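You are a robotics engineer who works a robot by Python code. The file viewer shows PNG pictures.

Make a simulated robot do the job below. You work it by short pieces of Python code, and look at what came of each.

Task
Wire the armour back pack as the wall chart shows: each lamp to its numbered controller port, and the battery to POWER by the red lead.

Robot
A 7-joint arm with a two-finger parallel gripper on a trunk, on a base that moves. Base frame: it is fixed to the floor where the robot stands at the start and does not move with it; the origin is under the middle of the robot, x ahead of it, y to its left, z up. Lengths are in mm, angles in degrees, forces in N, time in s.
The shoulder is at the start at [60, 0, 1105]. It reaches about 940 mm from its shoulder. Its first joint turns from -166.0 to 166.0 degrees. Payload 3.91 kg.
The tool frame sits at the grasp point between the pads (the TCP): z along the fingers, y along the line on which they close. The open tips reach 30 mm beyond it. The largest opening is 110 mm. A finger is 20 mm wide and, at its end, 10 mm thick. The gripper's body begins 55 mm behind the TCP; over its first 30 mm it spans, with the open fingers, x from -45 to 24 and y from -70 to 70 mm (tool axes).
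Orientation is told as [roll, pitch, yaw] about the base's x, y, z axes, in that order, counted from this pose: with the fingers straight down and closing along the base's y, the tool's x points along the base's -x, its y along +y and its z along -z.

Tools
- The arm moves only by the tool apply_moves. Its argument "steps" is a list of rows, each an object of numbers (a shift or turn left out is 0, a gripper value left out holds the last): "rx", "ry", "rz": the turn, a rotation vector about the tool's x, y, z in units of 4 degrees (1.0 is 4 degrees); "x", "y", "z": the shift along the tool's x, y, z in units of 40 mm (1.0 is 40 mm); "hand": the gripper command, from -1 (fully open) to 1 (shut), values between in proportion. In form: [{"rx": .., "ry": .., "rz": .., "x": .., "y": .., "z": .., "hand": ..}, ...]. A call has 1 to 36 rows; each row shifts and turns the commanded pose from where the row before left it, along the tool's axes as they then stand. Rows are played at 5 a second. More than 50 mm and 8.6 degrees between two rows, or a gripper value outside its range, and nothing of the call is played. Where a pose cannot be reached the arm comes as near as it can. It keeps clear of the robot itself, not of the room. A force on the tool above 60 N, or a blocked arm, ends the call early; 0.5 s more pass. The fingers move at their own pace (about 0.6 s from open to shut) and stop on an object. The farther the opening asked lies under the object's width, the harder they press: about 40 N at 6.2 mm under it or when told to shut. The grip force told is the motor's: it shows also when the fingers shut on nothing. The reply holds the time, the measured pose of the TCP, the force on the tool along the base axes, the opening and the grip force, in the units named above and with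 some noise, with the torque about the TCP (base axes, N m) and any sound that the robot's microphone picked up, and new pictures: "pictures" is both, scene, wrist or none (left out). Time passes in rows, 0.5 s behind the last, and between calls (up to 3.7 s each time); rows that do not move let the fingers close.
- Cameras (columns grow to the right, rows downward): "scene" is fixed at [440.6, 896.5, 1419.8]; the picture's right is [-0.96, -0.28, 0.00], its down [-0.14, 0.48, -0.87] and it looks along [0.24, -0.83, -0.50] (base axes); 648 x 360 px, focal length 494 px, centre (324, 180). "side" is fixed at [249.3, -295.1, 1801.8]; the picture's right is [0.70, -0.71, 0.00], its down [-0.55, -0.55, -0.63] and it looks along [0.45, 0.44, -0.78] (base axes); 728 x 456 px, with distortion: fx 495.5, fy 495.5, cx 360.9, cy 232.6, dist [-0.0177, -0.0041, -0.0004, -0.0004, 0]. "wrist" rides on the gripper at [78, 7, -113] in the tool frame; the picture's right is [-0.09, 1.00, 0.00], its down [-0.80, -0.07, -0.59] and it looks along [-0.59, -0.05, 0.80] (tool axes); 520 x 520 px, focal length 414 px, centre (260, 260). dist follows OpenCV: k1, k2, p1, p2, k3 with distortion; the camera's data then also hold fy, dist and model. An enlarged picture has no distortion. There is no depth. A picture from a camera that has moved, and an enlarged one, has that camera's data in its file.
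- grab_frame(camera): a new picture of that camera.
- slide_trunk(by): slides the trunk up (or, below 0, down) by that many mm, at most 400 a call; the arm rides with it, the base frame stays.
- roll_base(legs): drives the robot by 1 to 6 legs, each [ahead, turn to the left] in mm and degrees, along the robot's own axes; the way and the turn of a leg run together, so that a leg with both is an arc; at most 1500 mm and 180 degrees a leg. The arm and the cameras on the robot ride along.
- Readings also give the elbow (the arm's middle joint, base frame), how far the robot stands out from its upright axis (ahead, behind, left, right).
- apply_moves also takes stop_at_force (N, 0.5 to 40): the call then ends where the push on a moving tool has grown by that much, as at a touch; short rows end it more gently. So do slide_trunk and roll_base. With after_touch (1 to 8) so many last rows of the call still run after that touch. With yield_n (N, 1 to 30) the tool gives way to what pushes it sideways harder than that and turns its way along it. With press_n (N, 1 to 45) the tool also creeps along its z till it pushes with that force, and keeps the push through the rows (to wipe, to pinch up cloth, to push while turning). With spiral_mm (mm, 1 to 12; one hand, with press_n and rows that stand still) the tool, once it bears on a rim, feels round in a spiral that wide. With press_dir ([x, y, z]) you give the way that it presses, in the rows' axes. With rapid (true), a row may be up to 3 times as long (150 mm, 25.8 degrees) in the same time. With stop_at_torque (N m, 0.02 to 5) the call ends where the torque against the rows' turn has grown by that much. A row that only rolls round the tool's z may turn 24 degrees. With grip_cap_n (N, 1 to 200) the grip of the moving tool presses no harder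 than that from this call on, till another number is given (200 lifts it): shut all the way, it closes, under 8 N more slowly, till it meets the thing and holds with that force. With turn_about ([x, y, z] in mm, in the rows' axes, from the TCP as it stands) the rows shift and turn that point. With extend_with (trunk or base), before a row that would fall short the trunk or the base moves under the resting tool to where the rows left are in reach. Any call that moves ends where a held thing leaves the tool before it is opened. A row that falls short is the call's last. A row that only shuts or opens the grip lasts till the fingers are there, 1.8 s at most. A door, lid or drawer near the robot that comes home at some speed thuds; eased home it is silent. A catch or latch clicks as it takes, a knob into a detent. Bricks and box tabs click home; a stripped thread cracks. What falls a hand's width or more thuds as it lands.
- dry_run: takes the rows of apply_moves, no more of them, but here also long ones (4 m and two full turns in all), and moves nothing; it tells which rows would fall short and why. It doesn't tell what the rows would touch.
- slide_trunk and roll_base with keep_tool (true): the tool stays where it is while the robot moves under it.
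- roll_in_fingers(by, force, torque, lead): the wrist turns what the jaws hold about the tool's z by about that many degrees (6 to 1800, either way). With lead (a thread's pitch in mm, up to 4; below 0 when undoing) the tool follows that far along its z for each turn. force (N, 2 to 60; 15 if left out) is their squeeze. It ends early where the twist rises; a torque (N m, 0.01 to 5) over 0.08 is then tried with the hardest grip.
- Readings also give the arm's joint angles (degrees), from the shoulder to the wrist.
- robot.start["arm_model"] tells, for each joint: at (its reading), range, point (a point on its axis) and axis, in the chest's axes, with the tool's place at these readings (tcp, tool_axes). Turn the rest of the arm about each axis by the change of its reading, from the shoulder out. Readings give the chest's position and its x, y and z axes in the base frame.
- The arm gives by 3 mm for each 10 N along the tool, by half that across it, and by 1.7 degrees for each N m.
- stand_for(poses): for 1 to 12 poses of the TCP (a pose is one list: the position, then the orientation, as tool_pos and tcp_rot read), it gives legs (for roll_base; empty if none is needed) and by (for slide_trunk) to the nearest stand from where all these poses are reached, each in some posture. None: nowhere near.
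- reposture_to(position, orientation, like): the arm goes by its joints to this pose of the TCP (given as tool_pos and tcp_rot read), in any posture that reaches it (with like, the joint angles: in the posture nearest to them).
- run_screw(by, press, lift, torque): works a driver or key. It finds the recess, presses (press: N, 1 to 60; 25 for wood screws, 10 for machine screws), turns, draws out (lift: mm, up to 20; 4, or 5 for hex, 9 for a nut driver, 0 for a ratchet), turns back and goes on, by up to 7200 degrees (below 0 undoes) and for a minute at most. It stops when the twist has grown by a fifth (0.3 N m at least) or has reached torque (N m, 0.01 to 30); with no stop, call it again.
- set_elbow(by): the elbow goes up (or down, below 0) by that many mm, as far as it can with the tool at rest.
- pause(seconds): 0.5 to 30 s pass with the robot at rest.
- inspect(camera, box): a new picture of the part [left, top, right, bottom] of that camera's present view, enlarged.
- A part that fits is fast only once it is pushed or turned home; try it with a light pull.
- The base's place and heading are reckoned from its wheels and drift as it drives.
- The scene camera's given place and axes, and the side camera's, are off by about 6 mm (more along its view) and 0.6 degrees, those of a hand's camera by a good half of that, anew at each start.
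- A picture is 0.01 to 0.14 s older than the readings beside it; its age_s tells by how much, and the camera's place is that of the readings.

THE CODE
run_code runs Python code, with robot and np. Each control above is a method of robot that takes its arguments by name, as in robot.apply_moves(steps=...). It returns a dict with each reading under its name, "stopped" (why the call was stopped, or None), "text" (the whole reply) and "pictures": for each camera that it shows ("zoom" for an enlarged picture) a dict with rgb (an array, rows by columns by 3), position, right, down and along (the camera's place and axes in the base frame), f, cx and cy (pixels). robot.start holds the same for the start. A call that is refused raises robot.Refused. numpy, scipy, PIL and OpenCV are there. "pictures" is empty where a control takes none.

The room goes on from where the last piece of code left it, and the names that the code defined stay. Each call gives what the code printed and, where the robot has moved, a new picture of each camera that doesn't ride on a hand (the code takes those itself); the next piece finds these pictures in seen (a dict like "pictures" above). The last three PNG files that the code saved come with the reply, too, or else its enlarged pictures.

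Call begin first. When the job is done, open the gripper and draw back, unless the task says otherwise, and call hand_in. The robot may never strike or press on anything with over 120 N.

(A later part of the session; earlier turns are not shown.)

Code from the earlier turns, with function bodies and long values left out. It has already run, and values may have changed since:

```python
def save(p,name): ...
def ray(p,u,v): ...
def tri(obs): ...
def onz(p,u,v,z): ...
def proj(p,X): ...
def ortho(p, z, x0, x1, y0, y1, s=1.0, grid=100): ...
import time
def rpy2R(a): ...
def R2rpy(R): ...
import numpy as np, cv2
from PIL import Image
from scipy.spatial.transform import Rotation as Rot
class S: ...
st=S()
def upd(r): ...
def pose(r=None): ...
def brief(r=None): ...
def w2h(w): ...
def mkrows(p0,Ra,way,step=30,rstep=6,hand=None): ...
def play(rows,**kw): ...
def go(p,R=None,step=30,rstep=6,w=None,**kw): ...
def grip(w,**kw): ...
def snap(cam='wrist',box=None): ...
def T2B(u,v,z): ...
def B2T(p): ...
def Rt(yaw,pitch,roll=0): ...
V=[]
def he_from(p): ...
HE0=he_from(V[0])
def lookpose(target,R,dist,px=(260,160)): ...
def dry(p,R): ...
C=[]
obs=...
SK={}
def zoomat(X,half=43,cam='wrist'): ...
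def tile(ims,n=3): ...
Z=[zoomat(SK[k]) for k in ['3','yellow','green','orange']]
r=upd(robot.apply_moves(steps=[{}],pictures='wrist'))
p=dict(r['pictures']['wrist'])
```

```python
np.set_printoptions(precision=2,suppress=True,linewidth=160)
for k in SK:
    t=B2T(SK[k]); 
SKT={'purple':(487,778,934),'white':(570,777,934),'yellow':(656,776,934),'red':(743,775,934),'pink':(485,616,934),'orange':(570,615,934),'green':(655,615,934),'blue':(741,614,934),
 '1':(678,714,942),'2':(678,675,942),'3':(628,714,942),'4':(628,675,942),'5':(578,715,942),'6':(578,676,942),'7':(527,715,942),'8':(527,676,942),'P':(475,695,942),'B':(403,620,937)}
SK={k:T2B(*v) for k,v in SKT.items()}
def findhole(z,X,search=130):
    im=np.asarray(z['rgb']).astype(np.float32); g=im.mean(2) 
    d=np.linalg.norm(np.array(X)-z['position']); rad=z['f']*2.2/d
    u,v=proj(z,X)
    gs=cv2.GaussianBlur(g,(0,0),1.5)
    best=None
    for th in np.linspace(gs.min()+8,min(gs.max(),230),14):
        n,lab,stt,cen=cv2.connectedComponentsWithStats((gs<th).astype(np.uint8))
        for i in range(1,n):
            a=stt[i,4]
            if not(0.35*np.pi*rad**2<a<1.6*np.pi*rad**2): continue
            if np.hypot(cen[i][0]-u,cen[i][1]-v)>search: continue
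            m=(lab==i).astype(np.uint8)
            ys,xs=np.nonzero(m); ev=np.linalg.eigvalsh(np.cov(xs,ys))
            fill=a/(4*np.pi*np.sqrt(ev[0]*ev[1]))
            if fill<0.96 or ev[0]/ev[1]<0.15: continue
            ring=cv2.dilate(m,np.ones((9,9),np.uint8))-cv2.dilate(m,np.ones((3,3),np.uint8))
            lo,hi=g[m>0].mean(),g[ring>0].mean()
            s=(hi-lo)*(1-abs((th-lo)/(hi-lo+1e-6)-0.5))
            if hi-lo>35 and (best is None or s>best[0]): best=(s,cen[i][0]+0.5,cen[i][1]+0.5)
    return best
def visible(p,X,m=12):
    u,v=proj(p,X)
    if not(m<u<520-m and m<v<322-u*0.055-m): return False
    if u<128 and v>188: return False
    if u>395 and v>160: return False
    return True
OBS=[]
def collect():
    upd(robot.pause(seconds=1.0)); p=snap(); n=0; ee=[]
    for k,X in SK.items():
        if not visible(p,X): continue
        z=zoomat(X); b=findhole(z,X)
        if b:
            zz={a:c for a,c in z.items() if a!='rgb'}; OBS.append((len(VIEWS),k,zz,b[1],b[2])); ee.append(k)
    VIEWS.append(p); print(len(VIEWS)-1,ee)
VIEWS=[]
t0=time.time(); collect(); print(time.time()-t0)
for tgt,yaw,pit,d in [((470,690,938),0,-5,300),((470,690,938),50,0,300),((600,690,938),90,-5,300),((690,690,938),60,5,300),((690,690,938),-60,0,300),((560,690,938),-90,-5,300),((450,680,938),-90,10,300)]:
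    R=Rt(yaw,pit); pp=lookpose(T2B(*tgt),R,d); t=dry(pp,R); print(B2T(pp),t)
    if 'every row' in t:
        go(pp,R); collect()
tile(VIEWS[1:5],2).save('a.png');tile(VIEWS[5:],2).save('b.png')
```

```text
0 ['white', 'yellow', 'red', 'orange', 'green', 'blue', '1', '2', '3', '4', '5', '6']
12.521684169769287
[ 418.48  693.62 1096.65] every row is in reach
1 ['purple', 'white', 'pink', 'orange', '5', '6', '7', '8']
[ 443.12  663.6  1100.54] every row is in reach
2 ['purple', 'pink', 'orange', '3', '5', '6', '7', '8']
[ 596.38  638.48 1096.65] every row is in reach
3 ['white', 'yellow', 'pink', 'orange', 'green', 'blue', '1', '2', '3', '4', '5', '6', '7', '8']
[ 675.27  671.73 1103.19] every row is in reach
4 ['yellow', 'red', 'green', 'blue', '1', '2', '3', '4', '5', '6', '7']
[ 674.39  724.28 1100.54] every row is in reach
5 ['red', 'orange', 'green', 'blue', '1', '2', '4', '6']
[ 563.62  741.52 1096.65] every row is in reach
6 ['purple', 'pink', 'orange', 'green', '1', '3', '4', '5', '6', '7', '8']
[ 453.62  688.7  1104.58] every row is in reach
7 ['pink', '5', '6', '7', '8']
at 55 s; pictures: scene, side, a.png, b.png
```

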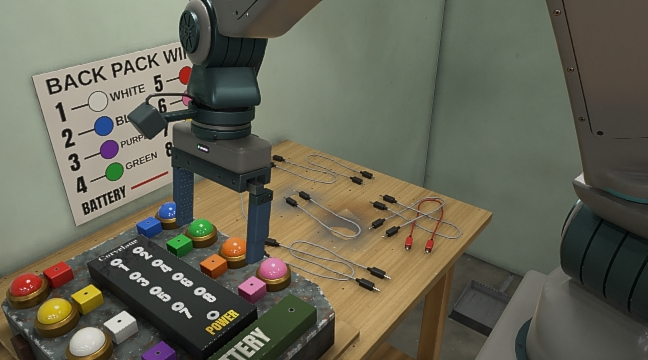

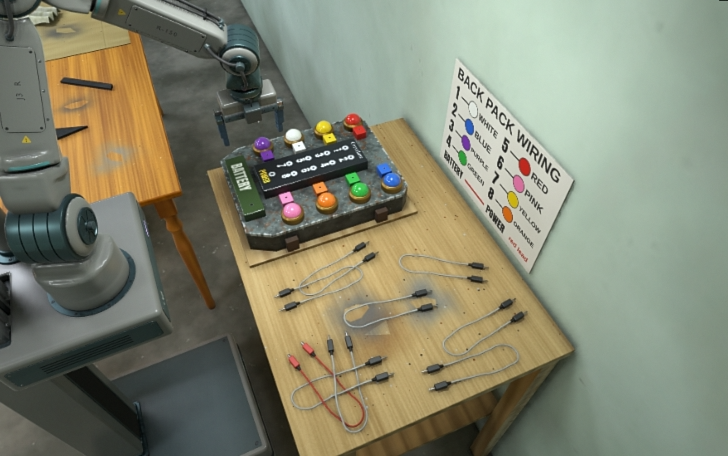

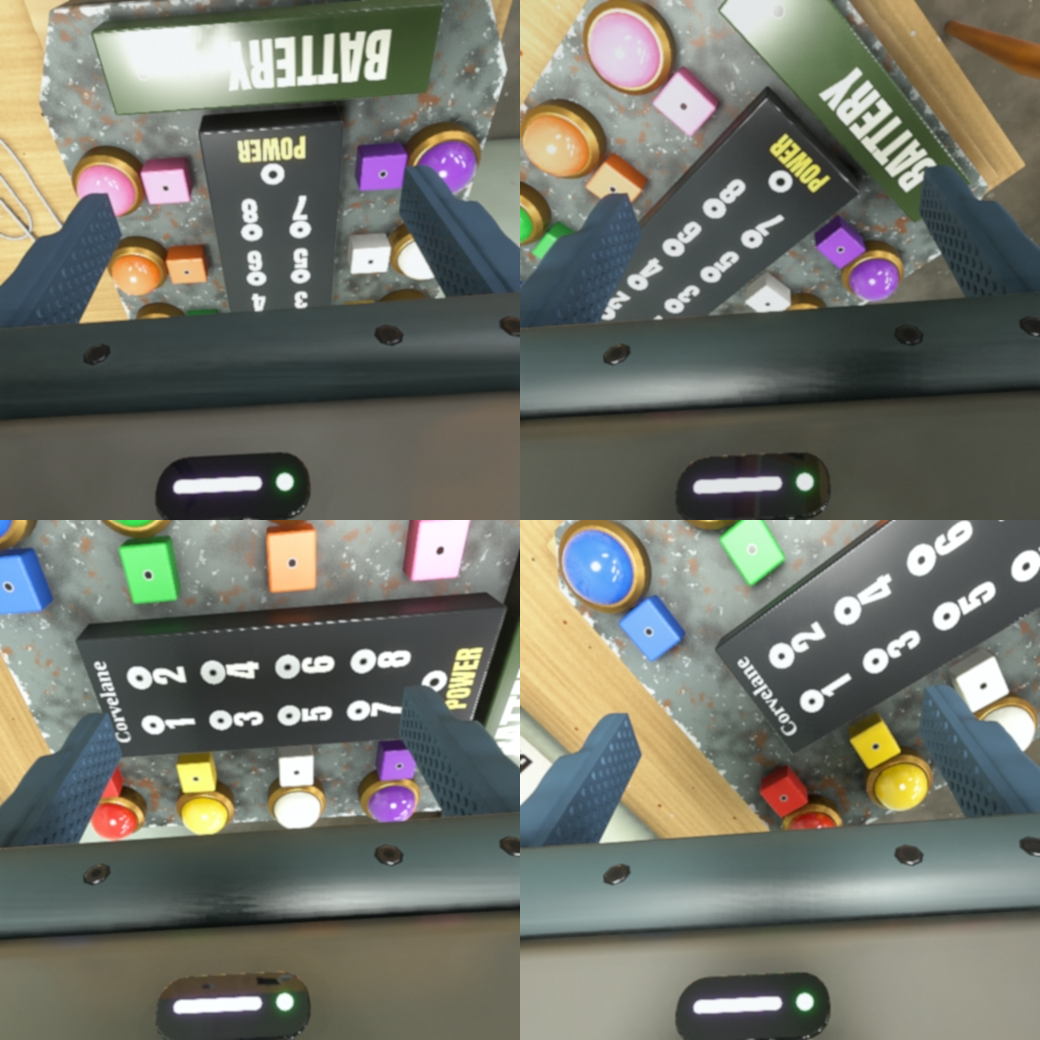

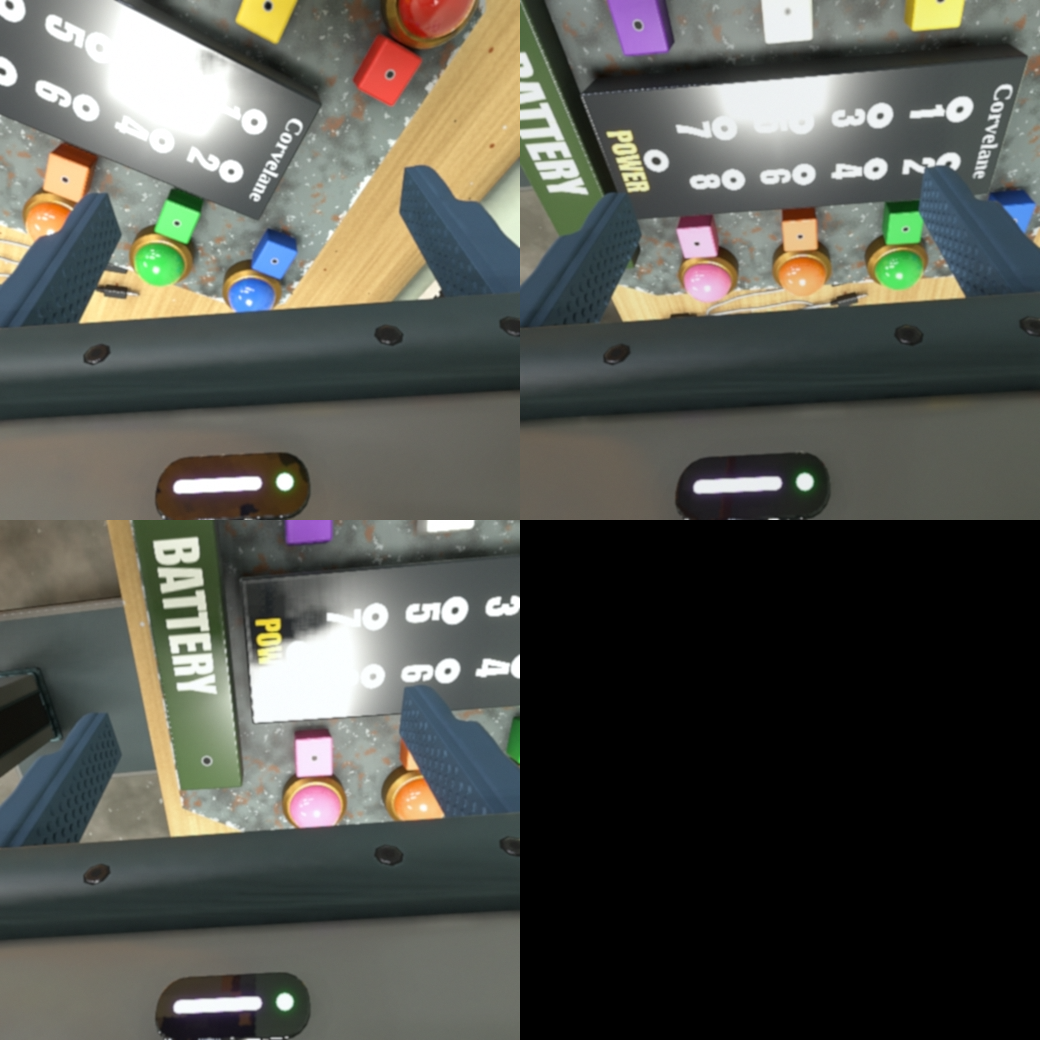

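```python
from scipy.optimize import least_squares
keys=sorted({o[1] for o in OBS})
def camof(z,mode,x):
    if mode=='cam':
        Rc=np.stack([z['right'],z['down'],z['along']],1); U,_,Vt=np.linalg.svd(Rc); Rc=U@Vt; pc=np.array(z['position'])
    else:
        Rc=z['tR']@HEn[1]; pc=z['tp']+z['tR']@HEn[0]
    return pc+Rc@x[:3], Rc@Rot.from_rotvec(x[3:6]/57.3).as_matrix()
hs=[he_from(v) for v in VIEWS]
HEn=(np.mean([h[0] for h in hs],0),Rot.from_matrix([h[1] for h in hs]).mean().as_matrix()); print(HEn,np.std([h[0] for h in hs],0))
def BA(mode,perview=0):
    nv=len(VIEWS)
    def res(x):
        out=[]
        for vi,k,z,u,v in OBS:
            pc,Rc=camof(z,mode,x)
            if perview:
                e=x[7+3*len(keys)+6*vi:][:6]; pc=pc+e[:3]; Rc=Rc@Rot.from_rotvec(e[3:]/57.3).as_matrix()
            X=x[7+3*keys.index(k):][:3]; d=Rc.T@(X-pc)
            out+=[((u-z['cx'])/z['f']*(1+x[6]/100)-d[0]/d[2])*d[2],((v-z['cy'])/z['f']*(1+x[6]/100)-d[1]/d[2])*d[2]]
        if perview:
            e=x[7+3*len(keys):].reshape(-1,6); out+=list((e[:,:3]*0.05/0.7).ravel())+list((e[:,3:]*0.05/0.1).ravel())
        out+=[x[6]*0.05/0.5]
        return np.array(out)
    x0=np.concatenate([np.zeros(7)]+[SK[k] for k in keys]+([np.zeros(6*nv)] if perview else []))
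    s=least_squares(res,x0,loss='soft_l1',f_scale=0.5 if not perview else 0.1)
    r=s.fun[:2*len(OBS)]; print(mode,perview,'rms',np.sqrt(np.mean(r**2)),'med',np.median(abs(r)),'he',s.x[:7])
    if perview: print(s.x[7+3*len(keys):].reshape(-1,6))
    return s.x
xa=BA('cam');xb=BA('tool');xc=BA('cam',1);xd=BA('tool',1)
for i,k in enumerate(keys): print(k,B2T(xa[7+3*i:][:3]),B2T(xc[7+3*i:][:3]),B2T(xd[7+3*i:][:3]))
```

```text
(array([  79.16,    6.79, -114.01]), array([[-0.09, -0.8 , -0.59],
       [ 1.  , -0.07, -0.05],
       [ 0.  , -0.59,  0.8 ]])) [1.11 0.88 1.04]
cam 0 rms 2.291621151840614 med 0.17091336810022398 he [ 1.87  4.72 -6.44  0.08  0.06  0.07 -0.6 ]
tool 0 rms 2.071865722968255 med 0.2622557518145234 he [1.   3.42 3.55 0.75 0.11 0.3  0.37]
cam 1 rms 2.099878395652559 med 0.010616693833915426 he [ 4.01 -7.69 23.51  0.39 -0.31  0.83 -0.08]
[[-3.29 -0.85 -0.41  0.04 -0.07  0.  ]
 [ 7.33 -1.06 -0.24 -0.13 -0.09 -0.03]
 [ 9.25 -0.84  0.05  0.02  0.04 -0.05]
 [-0.64  0.63  0.45 -0.11 -0.01 -0.02]
 [-3.05  1.89  0.38  0.04  0.1   0.1 ]
 [-6.94  0.51  0.05  0.02 -0.15 -0.01]
 [ 0.5   1.88 -0.67  0.03 -0.03 -0.06]
 [ 3.32 -1.44  0.35  0.06  0.38  0.08]]
tool 1 rms 2.111621157351477 med 0.011805848768710298 he [ 3.56 -8.14 24.64  0.37 -0.31  0.83 -0.08]
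[[-4.4  -1.42  0.56  0.1  -0.04 -0.02]
 [ 4.01 -0.97 -0.75 -0.13 -0.09 -0.11]
 [ 6.74 -0.81  0.3   0.06  0.01  0.01]
 [-0.57  0.76 -0.33 -0.13 -0.03  0.01]
 [-4.36  1.77  0.76  0.01  0.08  0.11]
 [-8.29  0.92 -1.06 -0.02 -0.05 -0.05]
 [ 0.61  1.46  1.04 -0.01 -0.06 -0.04]
 [ 4.17 -1.6  -0.52  0.12  0.32  0.1 ]]
1 [677.31 716.12 953.66] [671.69 714.62 938.42] [672.27 713.55 935.86]
2 [676.94 678.26 953.3 ] [670.72 678.91 938.37] [671.3  677.64 935.82]
3 [627.38 716.65 953.86] [624.71 715.88 938.47] [625.03 714.82 935.88]
4 [626.94 678.73 953.71] [623.75 680.17 938.46] [624.06 678.9  935.87]
5 [577.45 717.35 953.32] [577.72 717.15 938.52] [577.77 716.08 935.89]
6 [576.95 679.33 953.29] [576.77 681.42 938.48] [576.81 680.15 935.86]
7 [527.52 718.03 953.14] [530.7  718.43 938.56] [530.5  717.36 935.9 ]
8 [512.79 680.56 951.69] [516.17 683.52 937.24] [515.89 682.25 934.56]
blue [741.2  616.52 945.51] [730.17 619.98 930.83] [731.12 618.37 928.28]
green [656.15 617.53 945.96] [650.37 622.11 930.95] [650.85 620.51 928.33]
orange [571.26 618.51 945.32] [570.53 624.26 931.05] [570.55 622.67 928.37]
pink [486.24 619.55 945.04] [490.65 626.43 931.02] [490.23 624.83 928.31]
purple [487.82 779.59 945.39] [494.69 776.79 931.05] [494.28 776.06 928.34]
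red [742.68 776.43 945.69] [734.24 770.25 930.83] [735.21 769.51 928.27]
white [573.62 778.91 944.05] [574.56 774.6  931.06] [574.59 773.85 928.39]
yellow [658.07 776.96 946.05] [654.41 772.41 930.96] [654.89 771.67 928.35]
at 55 s; pictures: none, as the robot has not moved
```

```python
def resid(x,mode):
    out=[]
    for vi,k,z,u,v in OBS:
        pc,Rc=camof(z,mode,x); X=x[7+3*keys.index(k):][:3]; d=Rc.T@(X-pc)
        out.append(np.hypot(((u-z['cx'])/z['f']*(1+x[6]/100)-d[0]/d[2])*d[2],((v-z['cy'])/z['f']*(1+x[6]/100)-d[1]/d[2])*d[2]))
    return np.array(out)
OBS_all=list(OBS)
bad=[]
for o in OBS:
    X=onz(o[2],o[3],o[4],SK[o[1]][2]); e=np.linalg.norm(X-SK[o[1]])
    if e>8: print(o[0],o[1],B2T(X),e); bad.append(o)
OBS=[o for o in OBS if not any(o is b for b in bad)]
xa=BA('cam');xb=BA('tool');xc=BA('cam',1);xd=BA('tool',1)
print(resid(xa,'cam'))
for i,k in enumerate(keys): print(k,B2T(xa[7+3*i:][:3]),B2T(xc[7+3*i:][:3]),B2T(xd[7+3*i:][:3]))
```

```text
1 6 [555.77 677.43 942.  ] 22.276217355611955
1 8 [513.66 678.08 942.  ] 13.505351124557055
2 8 [514.79 679.86 942.  ] 12.810962822947065
3 white [576.04 782.44 934.  ] 8.134084657524605
3 yellow [662.57 781.65 934.  ] 8.660033742128565
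3 8 [513.85 682.06 942.  ] 14.480952242982571
cam 0 rms 0.3587752735690732 med 0.13126552019353038 he [ 2.88  5.26 -6.19  0.21 -0.11  0.01 -0.6 ]
tool 0 rms 0.39507547332419685 med 0.23297932087857862 he [1.29 4.25 5.04 0.91 0.08 0.27 0.94]
cam 1 rms 0.011413793633158134 med 0.006384873895182507 he [ 1.2   4.56 -2.48  0.37  0.15  0.18 -0.03]
[[-0.09  0.45  0.31 -0.02 -0.03  0.01]
 [ 0.54 -0.49 -0.22 -0.03  0.02  0.03]
 [ 0.35 -0.28 -0.33  0.01  0.04 -0.05]
 [-0.99 -0.08  0.29 -0.02  0.03  0.01]
 [ 0.14  0.03  0.3   0.02 -0.04  0.02]
 [ 0.28 -0.38 -0.07  0.03 -0.05  0.04]
 [ 0.13  0.43 -1.04  0.03  0.01 -0.03]
 [-0.52  0.32  0.6  -0.02  0.   -0.03]]
tool 1 rms 0.011430932569605964 med 0.007172855280589445 he [ 1.06  2.95 -0.36  0.35  0.12  0.24 -0.04]
[[ 0.01 -0.34  1.3   0.04 -0.01 -0.01]
 [-0.94 -0.37 -0.51  0.   -0.01 -0.07]
 [-0.21  0.07  0.03  0.05  0.03  0.02]
 [ 0.19  0.64 -0.46 -0.07 -0.01  0.03]
 [ 0.11  0.28  0.67 -0.01 -0.05  0.04]
 [-0.51 -0.26 -1.18 -0.04  0.02 -0.02]
 [ 0.75 -0.04  0.76 -0.01 -0.01 -0.01]
 [ 0.54  0.06 -0.46  0.05  0.05  0.02]]
[0.24 0.05 0.58 0.14 0.06 0.15 0.15 0.16 0.16 0.11 0.04 0.08 0.75 0.24 0.63 0.59 0.88 0.94 0.34 0.43 0.23 0.37 0.45 0.34 0.54 1.07 0.79 0.62 0.69 0.7  0.67
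 0.74 0.66 0.82 0.81 0.91 0.05 0.12 0.41 0.58 0.37 0.43 0.24 0.3  0.14 0.08 0.11 0.29 0.15 0.29 0.25 0.53 0.21 0.4  0.31 0.45 1.36 0.8  0.49 0.33 0.22 0.39
 0.62 0.58 0.74 0.12 0.53 0.17 0.13 0.39 0.13]
1 [677.31 716.13 953.49] [677.33 716.22 950.31] [678.43 715.57 946.96]
2 [676.92 678.29 953.14] [676.84 678.23 950.29] [677.88 677.46 946.95]
3 [627.38 716.65 953.7 ] [627.34 716.86 950.34] [628.28 716.28 946.95]
4 [626.93 678.76 953.57] [626.85 678.87 950.35] [627.74 678.17 946.96]
5 [577.46 717.36 953.1 ] [577.34 717.49 950.36] [578.14 716.98 946.93]
6 [576.96 679.43 953.45] [576.86 679.51 950.39] [577.61 678.88 946.97]
7 [527.56 718.03 952.91] [527.34 718.16 950.38] [528.   717.7  946.94]
8 [527.06 680.23 954.81] [526.87 680.15 950.39] [527.47 679.58 946.91]
blue [741.2  616.48 945.27] [741.02 616.4  942.31] [742.18 615.37 938.99]
green [656.09 617.52 945.77] [656.05 617.49 942.36] [656.96 616.58 938.97]
orange [571.17 618.48 945.32] [571.07 618.58 942.39] [571.72 617.78 938.92]
pink [486.2  619.6  944.87] [486.05 619.68 942.43] [486.49 618.99 938.93]
purple [487.8  779.57 945.03] [488.14 779.69 942.38] [488.79 779.47 938.94]
red [742.78 776.46 945.13] [743.11 776.38 942.29] [744.49 775.81 938.98]
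white [573.44 778.68 943.37] [573.09 778.55 942.45] [573.96 778.2  938.98]
yellow [657.79 776.92 945.86] [658.12 777.47 942.32] [659.24 777.01 938.95]
at 55 s; pictures: none, as the robot has not moved
```

```python
for i,k in enumerate(keys): SK[k]=xc[7+3*i:][:3].copy()
def corr(p,x=None):
    x=HX if x is None else x
    pc,Rc=camof(p,'cam',x); q=dict(p); q['position']=pc; q['right'],q['down'],q['along']=Rc.T; q['raw']=p; return q
HX=xc[:7]
SK['P']=tri([(corr(VIEWS[1]),272.5,174.5),(corr(VIEWS[2]),260.5,182),(corr(VIEWS[6]),136.5,161)])[0]
SK['B']=tri([(corr(VIEWS[7]),207,241),(corr(VIEWS[2]),258,11)])[0]
print(B2T(SK['P']),B2T(SK['B']))
RAD={'P':3.0,'B':3.0}
def findhole(z,X,search=60,r0=2.2):
    im=np.asarray(z['rgb']).astype(np.float32); g=im.mean(2) 
    d=np.linalg.norm(np.array(X)-z['position']); rad=z['f']*r0/d
    u,v=proj(z,X)
    gs=cv2.GaussianBlur(g,(0,0),1.5)
    best=None
    for th in np.linspace(gs.min()+8,min(gs.max(),230),14):
        n,lab,stt,cen=cv2.connectedComponentsWithStats((gs<th).astype(np.uint8))
        for i in range(1,n):
            a=stt[i,4]
            if not(0.25*np.pi*rad**2<a<1.6*np.pi*rad**2): continue
            if np.hypot(cen[i][0]-u,cen[i][1]-v)>search: continue
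            m=(lab==i).astype(np.uint8)
            ys,xs=np.nonzero(m); ev=np.linalg.eigvalsh(np.cov(xs,ys))
            fill=a/(4*np.pi*np.sqrt(ev[0]*ev[1]))
            if fill<0.96 or ev[0]/ev[1]<0.08: continue
            ring=cv2.dilate(m,np.ones((9,9),np.uint8))-cv2.dilate(m,np.ones((3,3),np.uint8))
            lo,hi=g[m>0].mean(),g[ring>0].mean()
            s=(hi-lo)*(1-abs((th-lo)/(hi-lo+1e-6)-0.5))
            if hi-lo>35 and (best is None or s>best[0]): best=(s,cen[i][0]+0.5,cen[i][1]+0.5,2*np.sqrt(ev[1])*d/z['f'])
    return best
def collect():
    upd(robot.pause(seconds=1.0)); p=snap(); n=0; ee=[]
    for k,X in SK.items():
        if not visible(corr(p),X): continue
        z=zoomat(X); b=findhole(corr(z),X,r0=RAD.get(k,2.2))
        if b:
            zz={a:c for a,c in z.items() if a!='rgb'}; OBS.append((len(VIEWS),k,zz,b[1],b[2])); ee.append(k+':%.1f'%b[3])
    VIEWS.append(p); print(len(VIEWS)-1,ee)
collect()
for tgt,yaw,pit,d in [((480,680,945),-90,-30,260),((480,680,945),-30,-30,260),((480,680,945),0,35,300),((480,680,945),90,40,280),((480,660,945),90,-30,260),((480,680,945),40,-30,260)]:
    R=Rt(yaw,pit); pp=lookpose(T2B(*tgt),R,d); t=dry(pp,R); print(B2T(pp),t)
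    if 'every row' in t:
        go(pp,R); collect()
tile(VIEWS[9:],3).save('a.png')
```

```text
[476.65 699.47 950.66] [404.26 625.73 945.13]
8 ['pink:2.3', '5:3.1', '6:2.8', '7:2.8', '8:2.5', 'B:3.3']
[ 482.2   761.91 1042.83] every row is in reach
9 ['pink:2.3', 'orange:2.4', '4:3.3', '5:3.0', '6:2.7', '7:2.6', '8:2.4', 'P:3.4', 'B:3.4']
[ 410.17  722.86 1042.83] every row is in reach
10 ['purple:2.9', 'pink:2.3', 'orange:2.2', 'green:1.9', 'blue:2.0', '2:2.4', '4:2.5', '5:2.4', '6:2.4', '7:2.4', '8:2.3', 'P:3.4', 'B:4.1']
[ 542.51  683.62 1099.65] every row is in reach
11 ['purple:2.5', 'pink:2.4', '5:2.3', '6:2.2', '7:2.3', 'P:3.4', 'B:3.7']
[ 477.09  749.84 1074.52] every row is in reach
12 ['pink:2.5', 'orange:2.5', '4:2.6', '6:2.4', '7:2.4', '8:2.3', 'B:3.7']
[ 477.8   578.09 1042.83] every row is in reach
13 ['purple:2.2', 'white:2.6', 'pink:2.5', 'orange:2.9', '5:2.5', '7:2.4', '8:2.4', 'P:3.3', 'B:4.0']
[ 415.84  629.04 1042.83] every row is in reach
14 ['purple:2.3', 'white:2.5', 'yellow:2.1', 'red:2.0', 'pink:2.5', '1:2.4', '2:2.5', '3:2.4', '4:2.5', '5:2.3', '6:2.4', '7:2.3', '8:2.3', 'P:3.3', 'B:3.8']
at 78 s; pictures: scene, side, a.png
```

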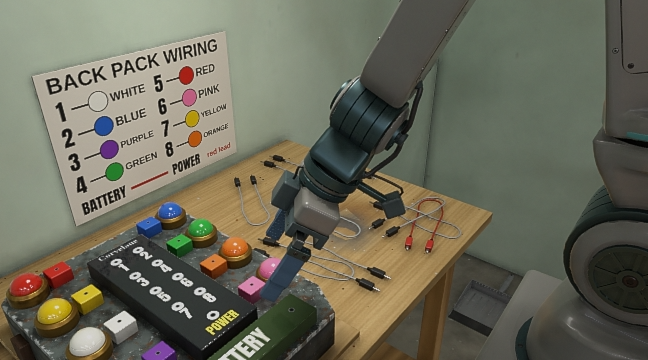

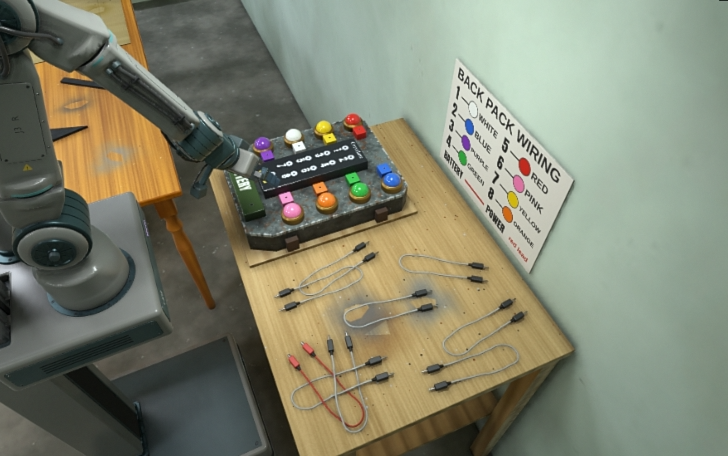

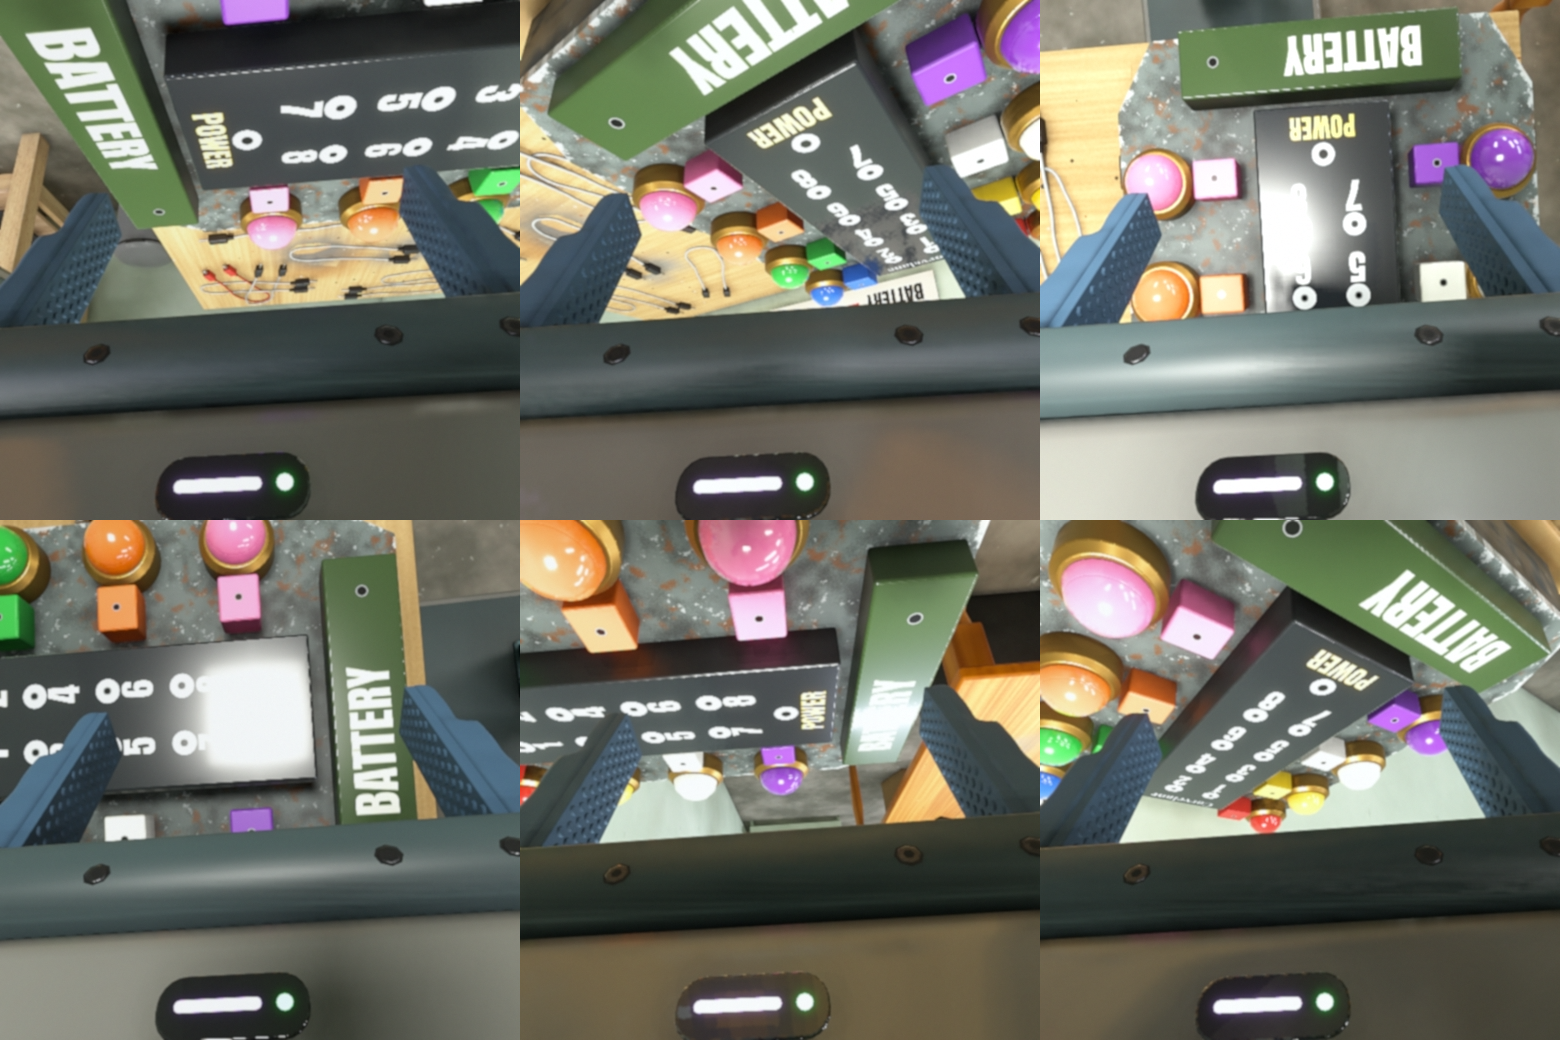

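```python
keys=sorted({o[1] for o in OBS})
xa=BA('cam');xb=BA('tool');xc=BA('cam',1);xd=BA('tool',1)
for i,k in enumerate(keys): print(k,B2T(xa[7+3*i:][:3]),B2T(xc[7+3*i:][:3]),B2T(xd[7+3*i:][:3]))
for v in VIEWS:
    print(v['tp'],R2rpy(v['tR']),he_from(v)[0]-HEn[0], v['tR']@(he_from(v)[0]-HEn[0]),Rot.from_matrix(HEn[1].T@he_from(v)[1]).as_rotvec(degrees=True))
```

```text
cam 0 rms 0.4905397781704467 med 0.23058932293764495 he [ 0.95  1.2  -0.06  0.22  0.15  0.27 -0.39]
tool 0 rms 0.5138219145985631 med 0.31010931345013576 he [ 0.73  3.36  2.26  0.78  0.15  0.32 -0.28]
cam 1 rms 0.012860358551581744 med 0.006087483179713736 he [ 1.33  2.08  0.7   0.38  0.07  0.26 -0.04]
[[-0.1   0.3   0.17 -0.02 -0.02  0.02]
 [ 0.44 -0.23 -0.25 -0.    0.03  0.02]
 [ 0.35 -0.14 -0.47  0.    0.07 -0.04]
 [-1.36 -0.32  0.17 -0.01  0.03  0.  ]
 [ 0.22  0.17  0.17  0.02 -0.04  0.03]
 [ 0.13 -0.77 -0.19  0.02 -0.03  0.05]
 [ 0.18  0.58 -1.19  0.02  0.02 -0.02]
 [-0.7  -0.22  0.39 -0.05  0.01 -0.02]
 [-0.73 -0.24  0.34 -0.05  0.02 -0.02]
 [ 0.14  0.59 -0.3   0.   -0.05  0.09]
 [ 0.75  0.06  0.06  0.04 -0.09 -0.1 ]
 [-0.24  0.16  0.04 -0.    0.02 -0.06]
 [-0.22  0.08  0.81 -0.02 -0.05  0.05]
 [ 0.76 -0.39 -0.35  0.02  0.02 -0.07]
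 [ 0.04  0.35  0.43  0.04  0.06  0.06]]
tool 1 rms 0.012801812782678772 med 0.006161283003983305 he [ 1.39  1.39  2.16  0.37  0.04  0.34 -0.02]
[[ 0.1  -0.48  1.37  0.04 -0.04  0.01]
 [-0.6  -0.11 -0.42 -0.02 -0.03 -0.06]
 [ 0.27  0.3   0.09  0.03  0.02  0.03]
 [ 0.23  0.58 -0.33 -0.07 -0.02  0.05]
 [ 0.22  0.37  0.78 -0.   -0.06  0.06]
 [-0.72 -0.46 -1.08 -0.06  0.   -0.  ]
 [ 1.04  0.2   0.82 -0.05 -0.03  0.  ]
 [ 0.76 -0.09 -0.35  0.03  0.05  0.04]
 [ 0.74 -0.08 -0.31  0.04  0.06  0.04]
 [-0.62  0.1  -1.11 -0.   -0.01 -0.  ]
 [-0.26 -0.15  0.99  0.08 -0.03 -0.06]
 [-0.21 -0.03 -0.52  0.02  0.05  0.03]
 [-0.59  0.3   0.99 -0.06 -0.04 -0.01]
 [ 0.08  0.27  0.04 -0.02 -0.03 -0.07]
 [-0.29 -0.78 -0.59  0.06  0.13 -0.06]]
1 [677.24 715.71 946.62] [677.26 715.89 946.18] [678.36 715.34 944.74]
2 [676.74 677.92 946.49] [676.69 677.89 946.18] [677.7  677.31 944.74]
3 [627.29 716.27 946.7 ] [627.28 716.62 946.21] [628.33 716.17 944.76]
4 [626.72 678.6  946.39] [626.72 678.64 946.21] [627.69 678.15 944.76]
5 [577.39 717.3  946.34] [577.3  717.36 946.19] [578.31 717.   944.71]
6 [576.85 679.39 946.34] [576.73 679.37 946.25] [577.67 678.99 944.78]
7 [527.39 718.06 946.29] [527.31 718.1  946.22] [528.29 717.85 944.73]
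8 [526.78 680.16 946.37] [526.75 680.11 946.24] [527.66 679.82 944.76]
B [404.06 625.8  941.74] [403.89 625.91 942.16] [404.62 625.85 940.64]
P [477.01 699.57 946.28] [477.01 699.87 946.27] [477.92 699.71 944.76]
blue [740.58 616.4  938.91] [740.77 615.98 938.18] [741.73 615.21 936.77]
green [655.81 617.44 938.93] [655.8  617.21 938.23] [656.68 616.62 936.8 ]
orange [570.84 618.6  938.34] [570.84 618.45 938.24] [571.65 618.04 936.77]
pink [486.01 619.79 938.09] [485.84 619.7  938.28] [486.61 619.46 936.79]
purple [488.11 779.43 938.34] [488.22 779.7  938.25] [489.3  779.56 936.74]
red [742.94 775.88 938.41] [743.15 775.91 938.13] [744.45 775.28 936.68]
white [572.9  778.1  938.54] [573.18 778.42 938.22] [574.3  778.11 936.74]
yellow [658.03 776.74 938.54] [658.18 777.16 938.16] [659.38 776.68 936.69]
[ 838.9  431.1 1117.7] [ -0.   -0.1 -22.4] [-0.05 -0.44 -1.02] [-0.12 -0.42  1.02] [ 0.11  0.03 -0.02]
[ 650.3  483.  1099.3] [ -0.1  -4.7 -22. ] [ 1.53 -0.32  0.31] [-1.51  0.26 -0.43] [-0.03 -0.02 -0.09]
[ 660.4  444.7 1101.4] [-0.2 -0.1 27.4] [-0.31  1.11 -0.55] [-0.24  1.14  0.55] [ 0.09 -0.04  0.07]
[ 793.2  364.9 1095.9] [ 0.  -4.9 67.8] [-2.31 -0.62  0.94] [ 1.47  1.97 -0.74] [-0.05  0.02  0.06]
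[ 880.1  365.5 1102.3] [-0.1  4.9 37.8] [-0.31  1.07 -0.28] [-0.39  1.05  0.25] [-0.02  0.03  0.03]
[ 901.4  413.5 1102. ] [  0.    0.2 -82.4] [ 1.15 -1.58  1.29] [-1.72  0.93 -1.29] [-0.09  0.06 -0.08]
[ 800.9  471.2 1096.1] [   0.2   -5.1 -112.4] [-0.42 -0.02 -1.82] [-0.12 -0.23  1.85] [-0.06 -0.05 -0.  ]
[ 680.3  467.4 1106. ] [  -0.3   10.2 -112.4] [0.73 0.79 1.14] [ 1.07  0.55 -0.99] [ 0.05 -0.02  0.03]
[ 680.3  467.4 1106. ] [  -0.3   10.2 -112.4] [0.74 0.79 1.04] [ 1.07  0.55 -0.89] [ 0.05 -0.02  0.03]
[ 737.2  521.3 1042.1] [   0.3  -30.2 -112.5] [-1.22 -1.74  1.34] [-2.26 -0.94 -0.55] [ 0.    0.11 -0.08]
[ 653.2  511.8 1041.7] [  0.2 -30.2 -52.7] [-0.55 -1.65 -1.14] [-1.37 -0.93  1.26] [0.07 0.13 0.08]
[ 763.6  427.4 1100.2] [ -0.2  35.2 -22.3] [ 0.4  -0.06  1.23] [-0.98  0.34 -0.78] [0.11 0.03 0.05]
[ 724.7  513.3 1072.4] [ 0.1 39.9 67.7] [0.76 1.42 0.32] [-1.61 -0.19  0.25] [-0.09 -0.   -0.09]
[ 662.4  353.3 1044. ] [  0.1 -29.8  67.7] [-1.76  1.37  0.33] [-0.63  2.08  0.59] [-0.04  0.01  0.04]
[ 623.6  425.4 1043.5] [ -0.  -30.3  17.7] [ 0.45 -0.72  0.67] [ 0.17 -0.7  -0.8 ] [ 0.03  0.15 -0.07]
at 78 s; pictures: none, as the robot has not moved
```

```python
HX=xc[:7].copy()
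for i,k in enumerate(keys): SK[k]=xc[7+3*i:][:3].copy()
go(T2B(480,560,1120),Rt(0,0)); 
def view(tgt,yaw,pit,d,px=(260,160)):
    R=Rt(yaw,pit); pp=lookpose(T2B(*tgt),R,d,px); go(pp,R); 
    if 'out of reach' in st.last['text'] or st.last['stopped']: brief()
    upd(robot.pause(seconds=0.6)); return corr(snap())
def zm(X,half=43): 
    p=corr(snap()); u,v=proj(p,X)
    u=np.clip(u,half,520-half); v=np.clip(v,half,520-half)
    return corr(snap('wrist',[round(u-half),round(v-half),round(u+half),round(v+half)]))
a=view((520,470,830),0,20,330); za=zm(T2B(420,440,835),70); zb=zm(T2B(550,470,835),90)
b=view((450,220,830),0,20,300); zc=zm(T2B(450,170,835),110); zd=zm(T2B(420,280,835),70)
tile([a,za,zb,b,zc,zd],3).save('a.png')
```

```text
at 85 s; pictures: scene, side, a.png
```

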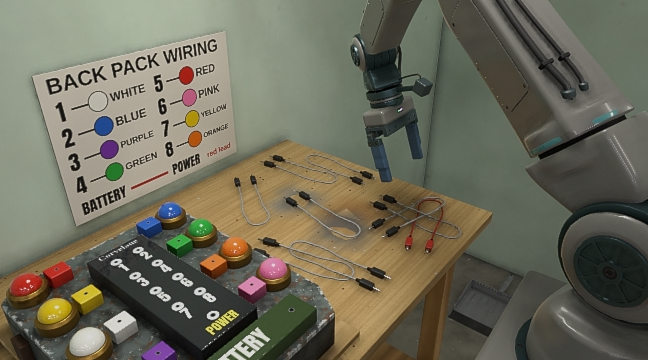

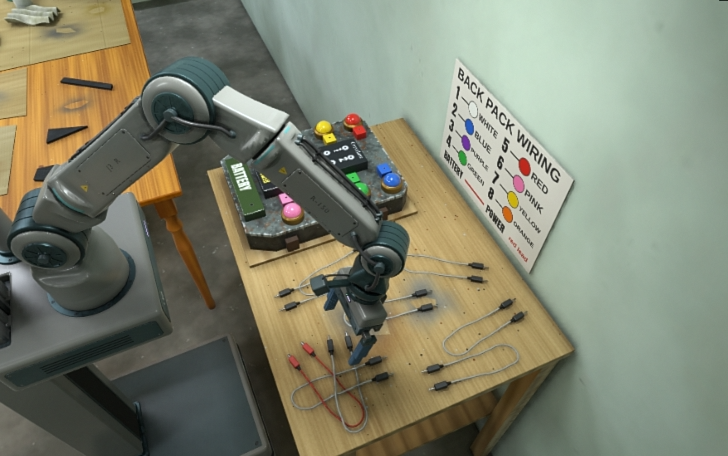

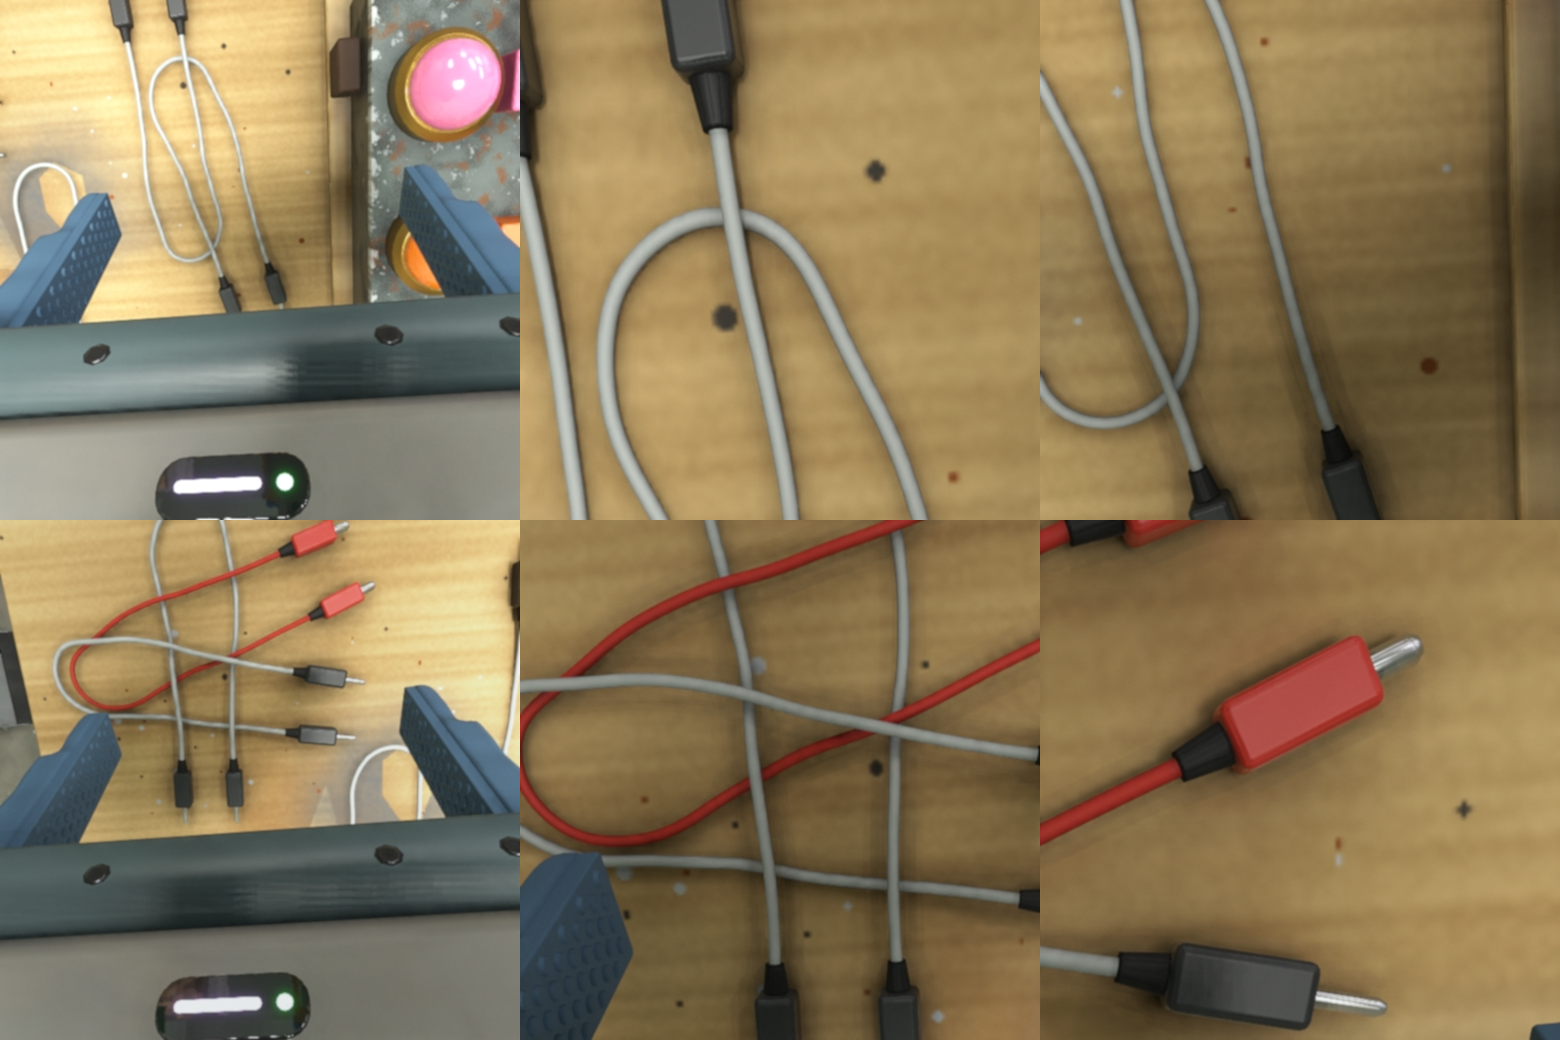

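```python
zd0=zd
print(B2T(onz(zd,345,487,835)),B2T(onz(zd,382,128,835)))
c=view((440,275,835),0,-20,230); ze=zm(T2B(440,275,835),85)
d=view((440,275,835),90,-15,230); zf=zm(T2B(440,275,835),85)
Image.fromarray(cv2.resize(np.array(tile([ze,zf],2)),None,fx=1.5,fy=1.5,interpolation=cv2.INTER_CUBIC)).save('a.png')
```

```text
[461.01 294.52 835.  ] [400.61 301.94 835.  ]
at 92 s; pictures: scene, side, a.png
```

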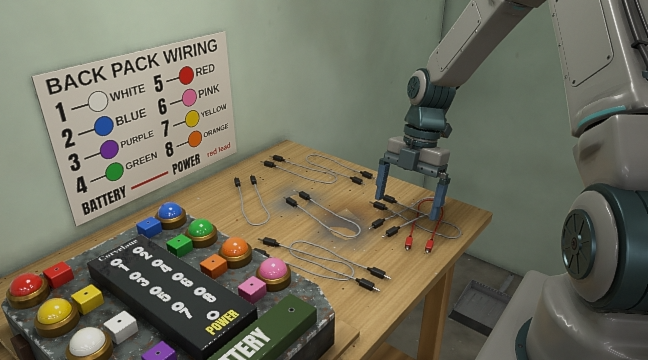

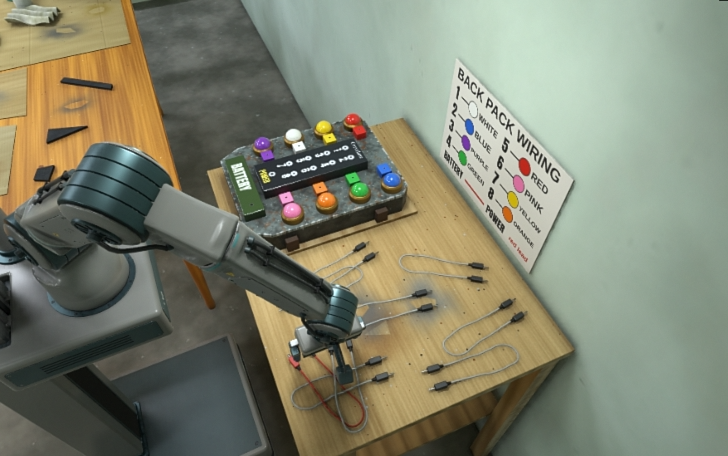

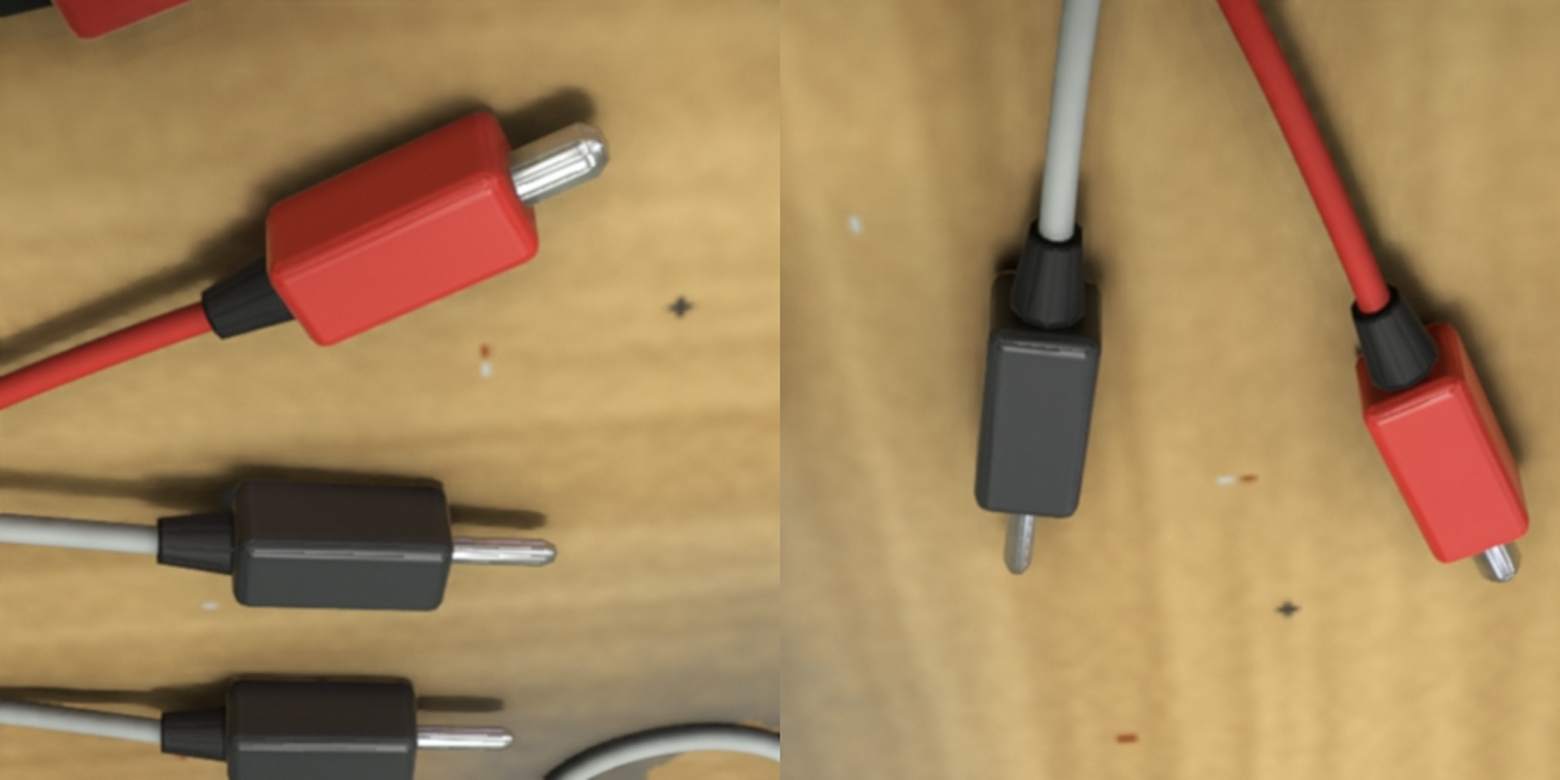

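```python
def T3(n,a_,b_,c_):
    o=[]
    if a_: o.append((zd,*a_))
    if b_: o.append((ze,b_[0]/1.5,b_[1]/1.5))
    if c_: o.append((zf,(c_[0]-780)/1.5,c_[1]/1.5))
    X,e=tri(o); print(n,B2T(X),e); return X
T3('star',(424,290),(680,307),(1287,609))
tip=T3('tip',(346,487),(556,552),(1017,572))
bt=T3('boot',(78,444),(159,540),(1057,232))
rt=T3('rtip',(382,125),(606,146),(1505,578))
rb=T3('rboot',(137,246),(213,314),(1374,303))
print(np.linalg.norm(tip-bt),np.linalg.norm(rt-rb))
def plugmodel(tip,ax,up,red=False,dims=None):
    pl,L,W,pr,bl=dims or (DIM['red'] if red else DIM['grey'])
    ax=ax/np.linalg.norm(ax); up=up-ax*(up@ax); up/=np.linalg.norm(up); sd_=np.cross(up,ax)
    f=tip-ax*pl; r=f-ax*L; segs=[]
    cs=[(1,1),(1,-1),(-1,-1),(-1,1)]
    for i in range(4):
        c0=(sd_*cs[i][0]+up*cs[i][1])*W/2; c1=(sd_*cs[(i+1)%4][0]+up*cs[(i+1)%4][1])*W/2
        segs+=[(f+c0,r+c0),(f+c0,f+c1),(r+c0,r+c1)]
    segs+=[(f,tip),(r,r-ax*bl)]
    return segs
def draw(p,segs,col=(0,255,0),im=None,scale=1):
    im=np.ascontiguousarray(np.asarray(p['rgb']).astype(np.uint8)).copy() if im is None else im
    if scale!=1 and im.shape[0]==p['rgb'].shape[0]: im=cv2.resize(im,None,fx=scale,fy=scale,interpolation=cv2.INTER_CUBIC)
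    for a_,b_ in segs:
        A=(proj(p,a_)*scale-0.5)*16;B=(proj(p,b_)*scale-0.5)*16
        if max(abs(A).max(),abs(B).max())<1e6: cv2.line(im,tuple(int(x) for x in A),tuple(int(x) for x in B),col,1,cv2.LINE_AA,4)
    return im
DIM={'grey':(13,26,13,1.75,9.5),'red':(11,28,14,2.75,10)}
sg=plugmodel(tip,tip-bt,np.array([0,0,1.]))+plugmodel(rt,rt-rb,np.array([0,0,1.]),True)
tile([draw(z,sg,scale=1.5) for z in (zd,ze,zf)],2).save('a.png')
pts=[(203,192),(205,150),(208,100),(205,55),(208,25),(222,7),(238,3),(255,12),(262,40),(260,90),(252,140),(247,198)]
q=[onz(corr(V[1]),*p_,832) for p_ in pts]; print(sum(np.linalg.norm(q[i+1]-q[i]) for i in range(len(q)-1)))
```

```text
star [427.85 308.26 838.82] [0.26, 0.12, 0.18]
tip [460.35 293.02 844.23] [0.28, 0.17, 0.2]
boot [448.86 245.5  846.98] [0.18, 0.16, 0.06]
rtip [401.2  299.69 845.33] [0.41, 0.12, 0.33]
rboot [416.8  257.87 845.89] [0.28, 0.16, 0.17]
48.96941071644753 44.633054214967444
348.3441896530418
at 92 s; pictures: a.png
```

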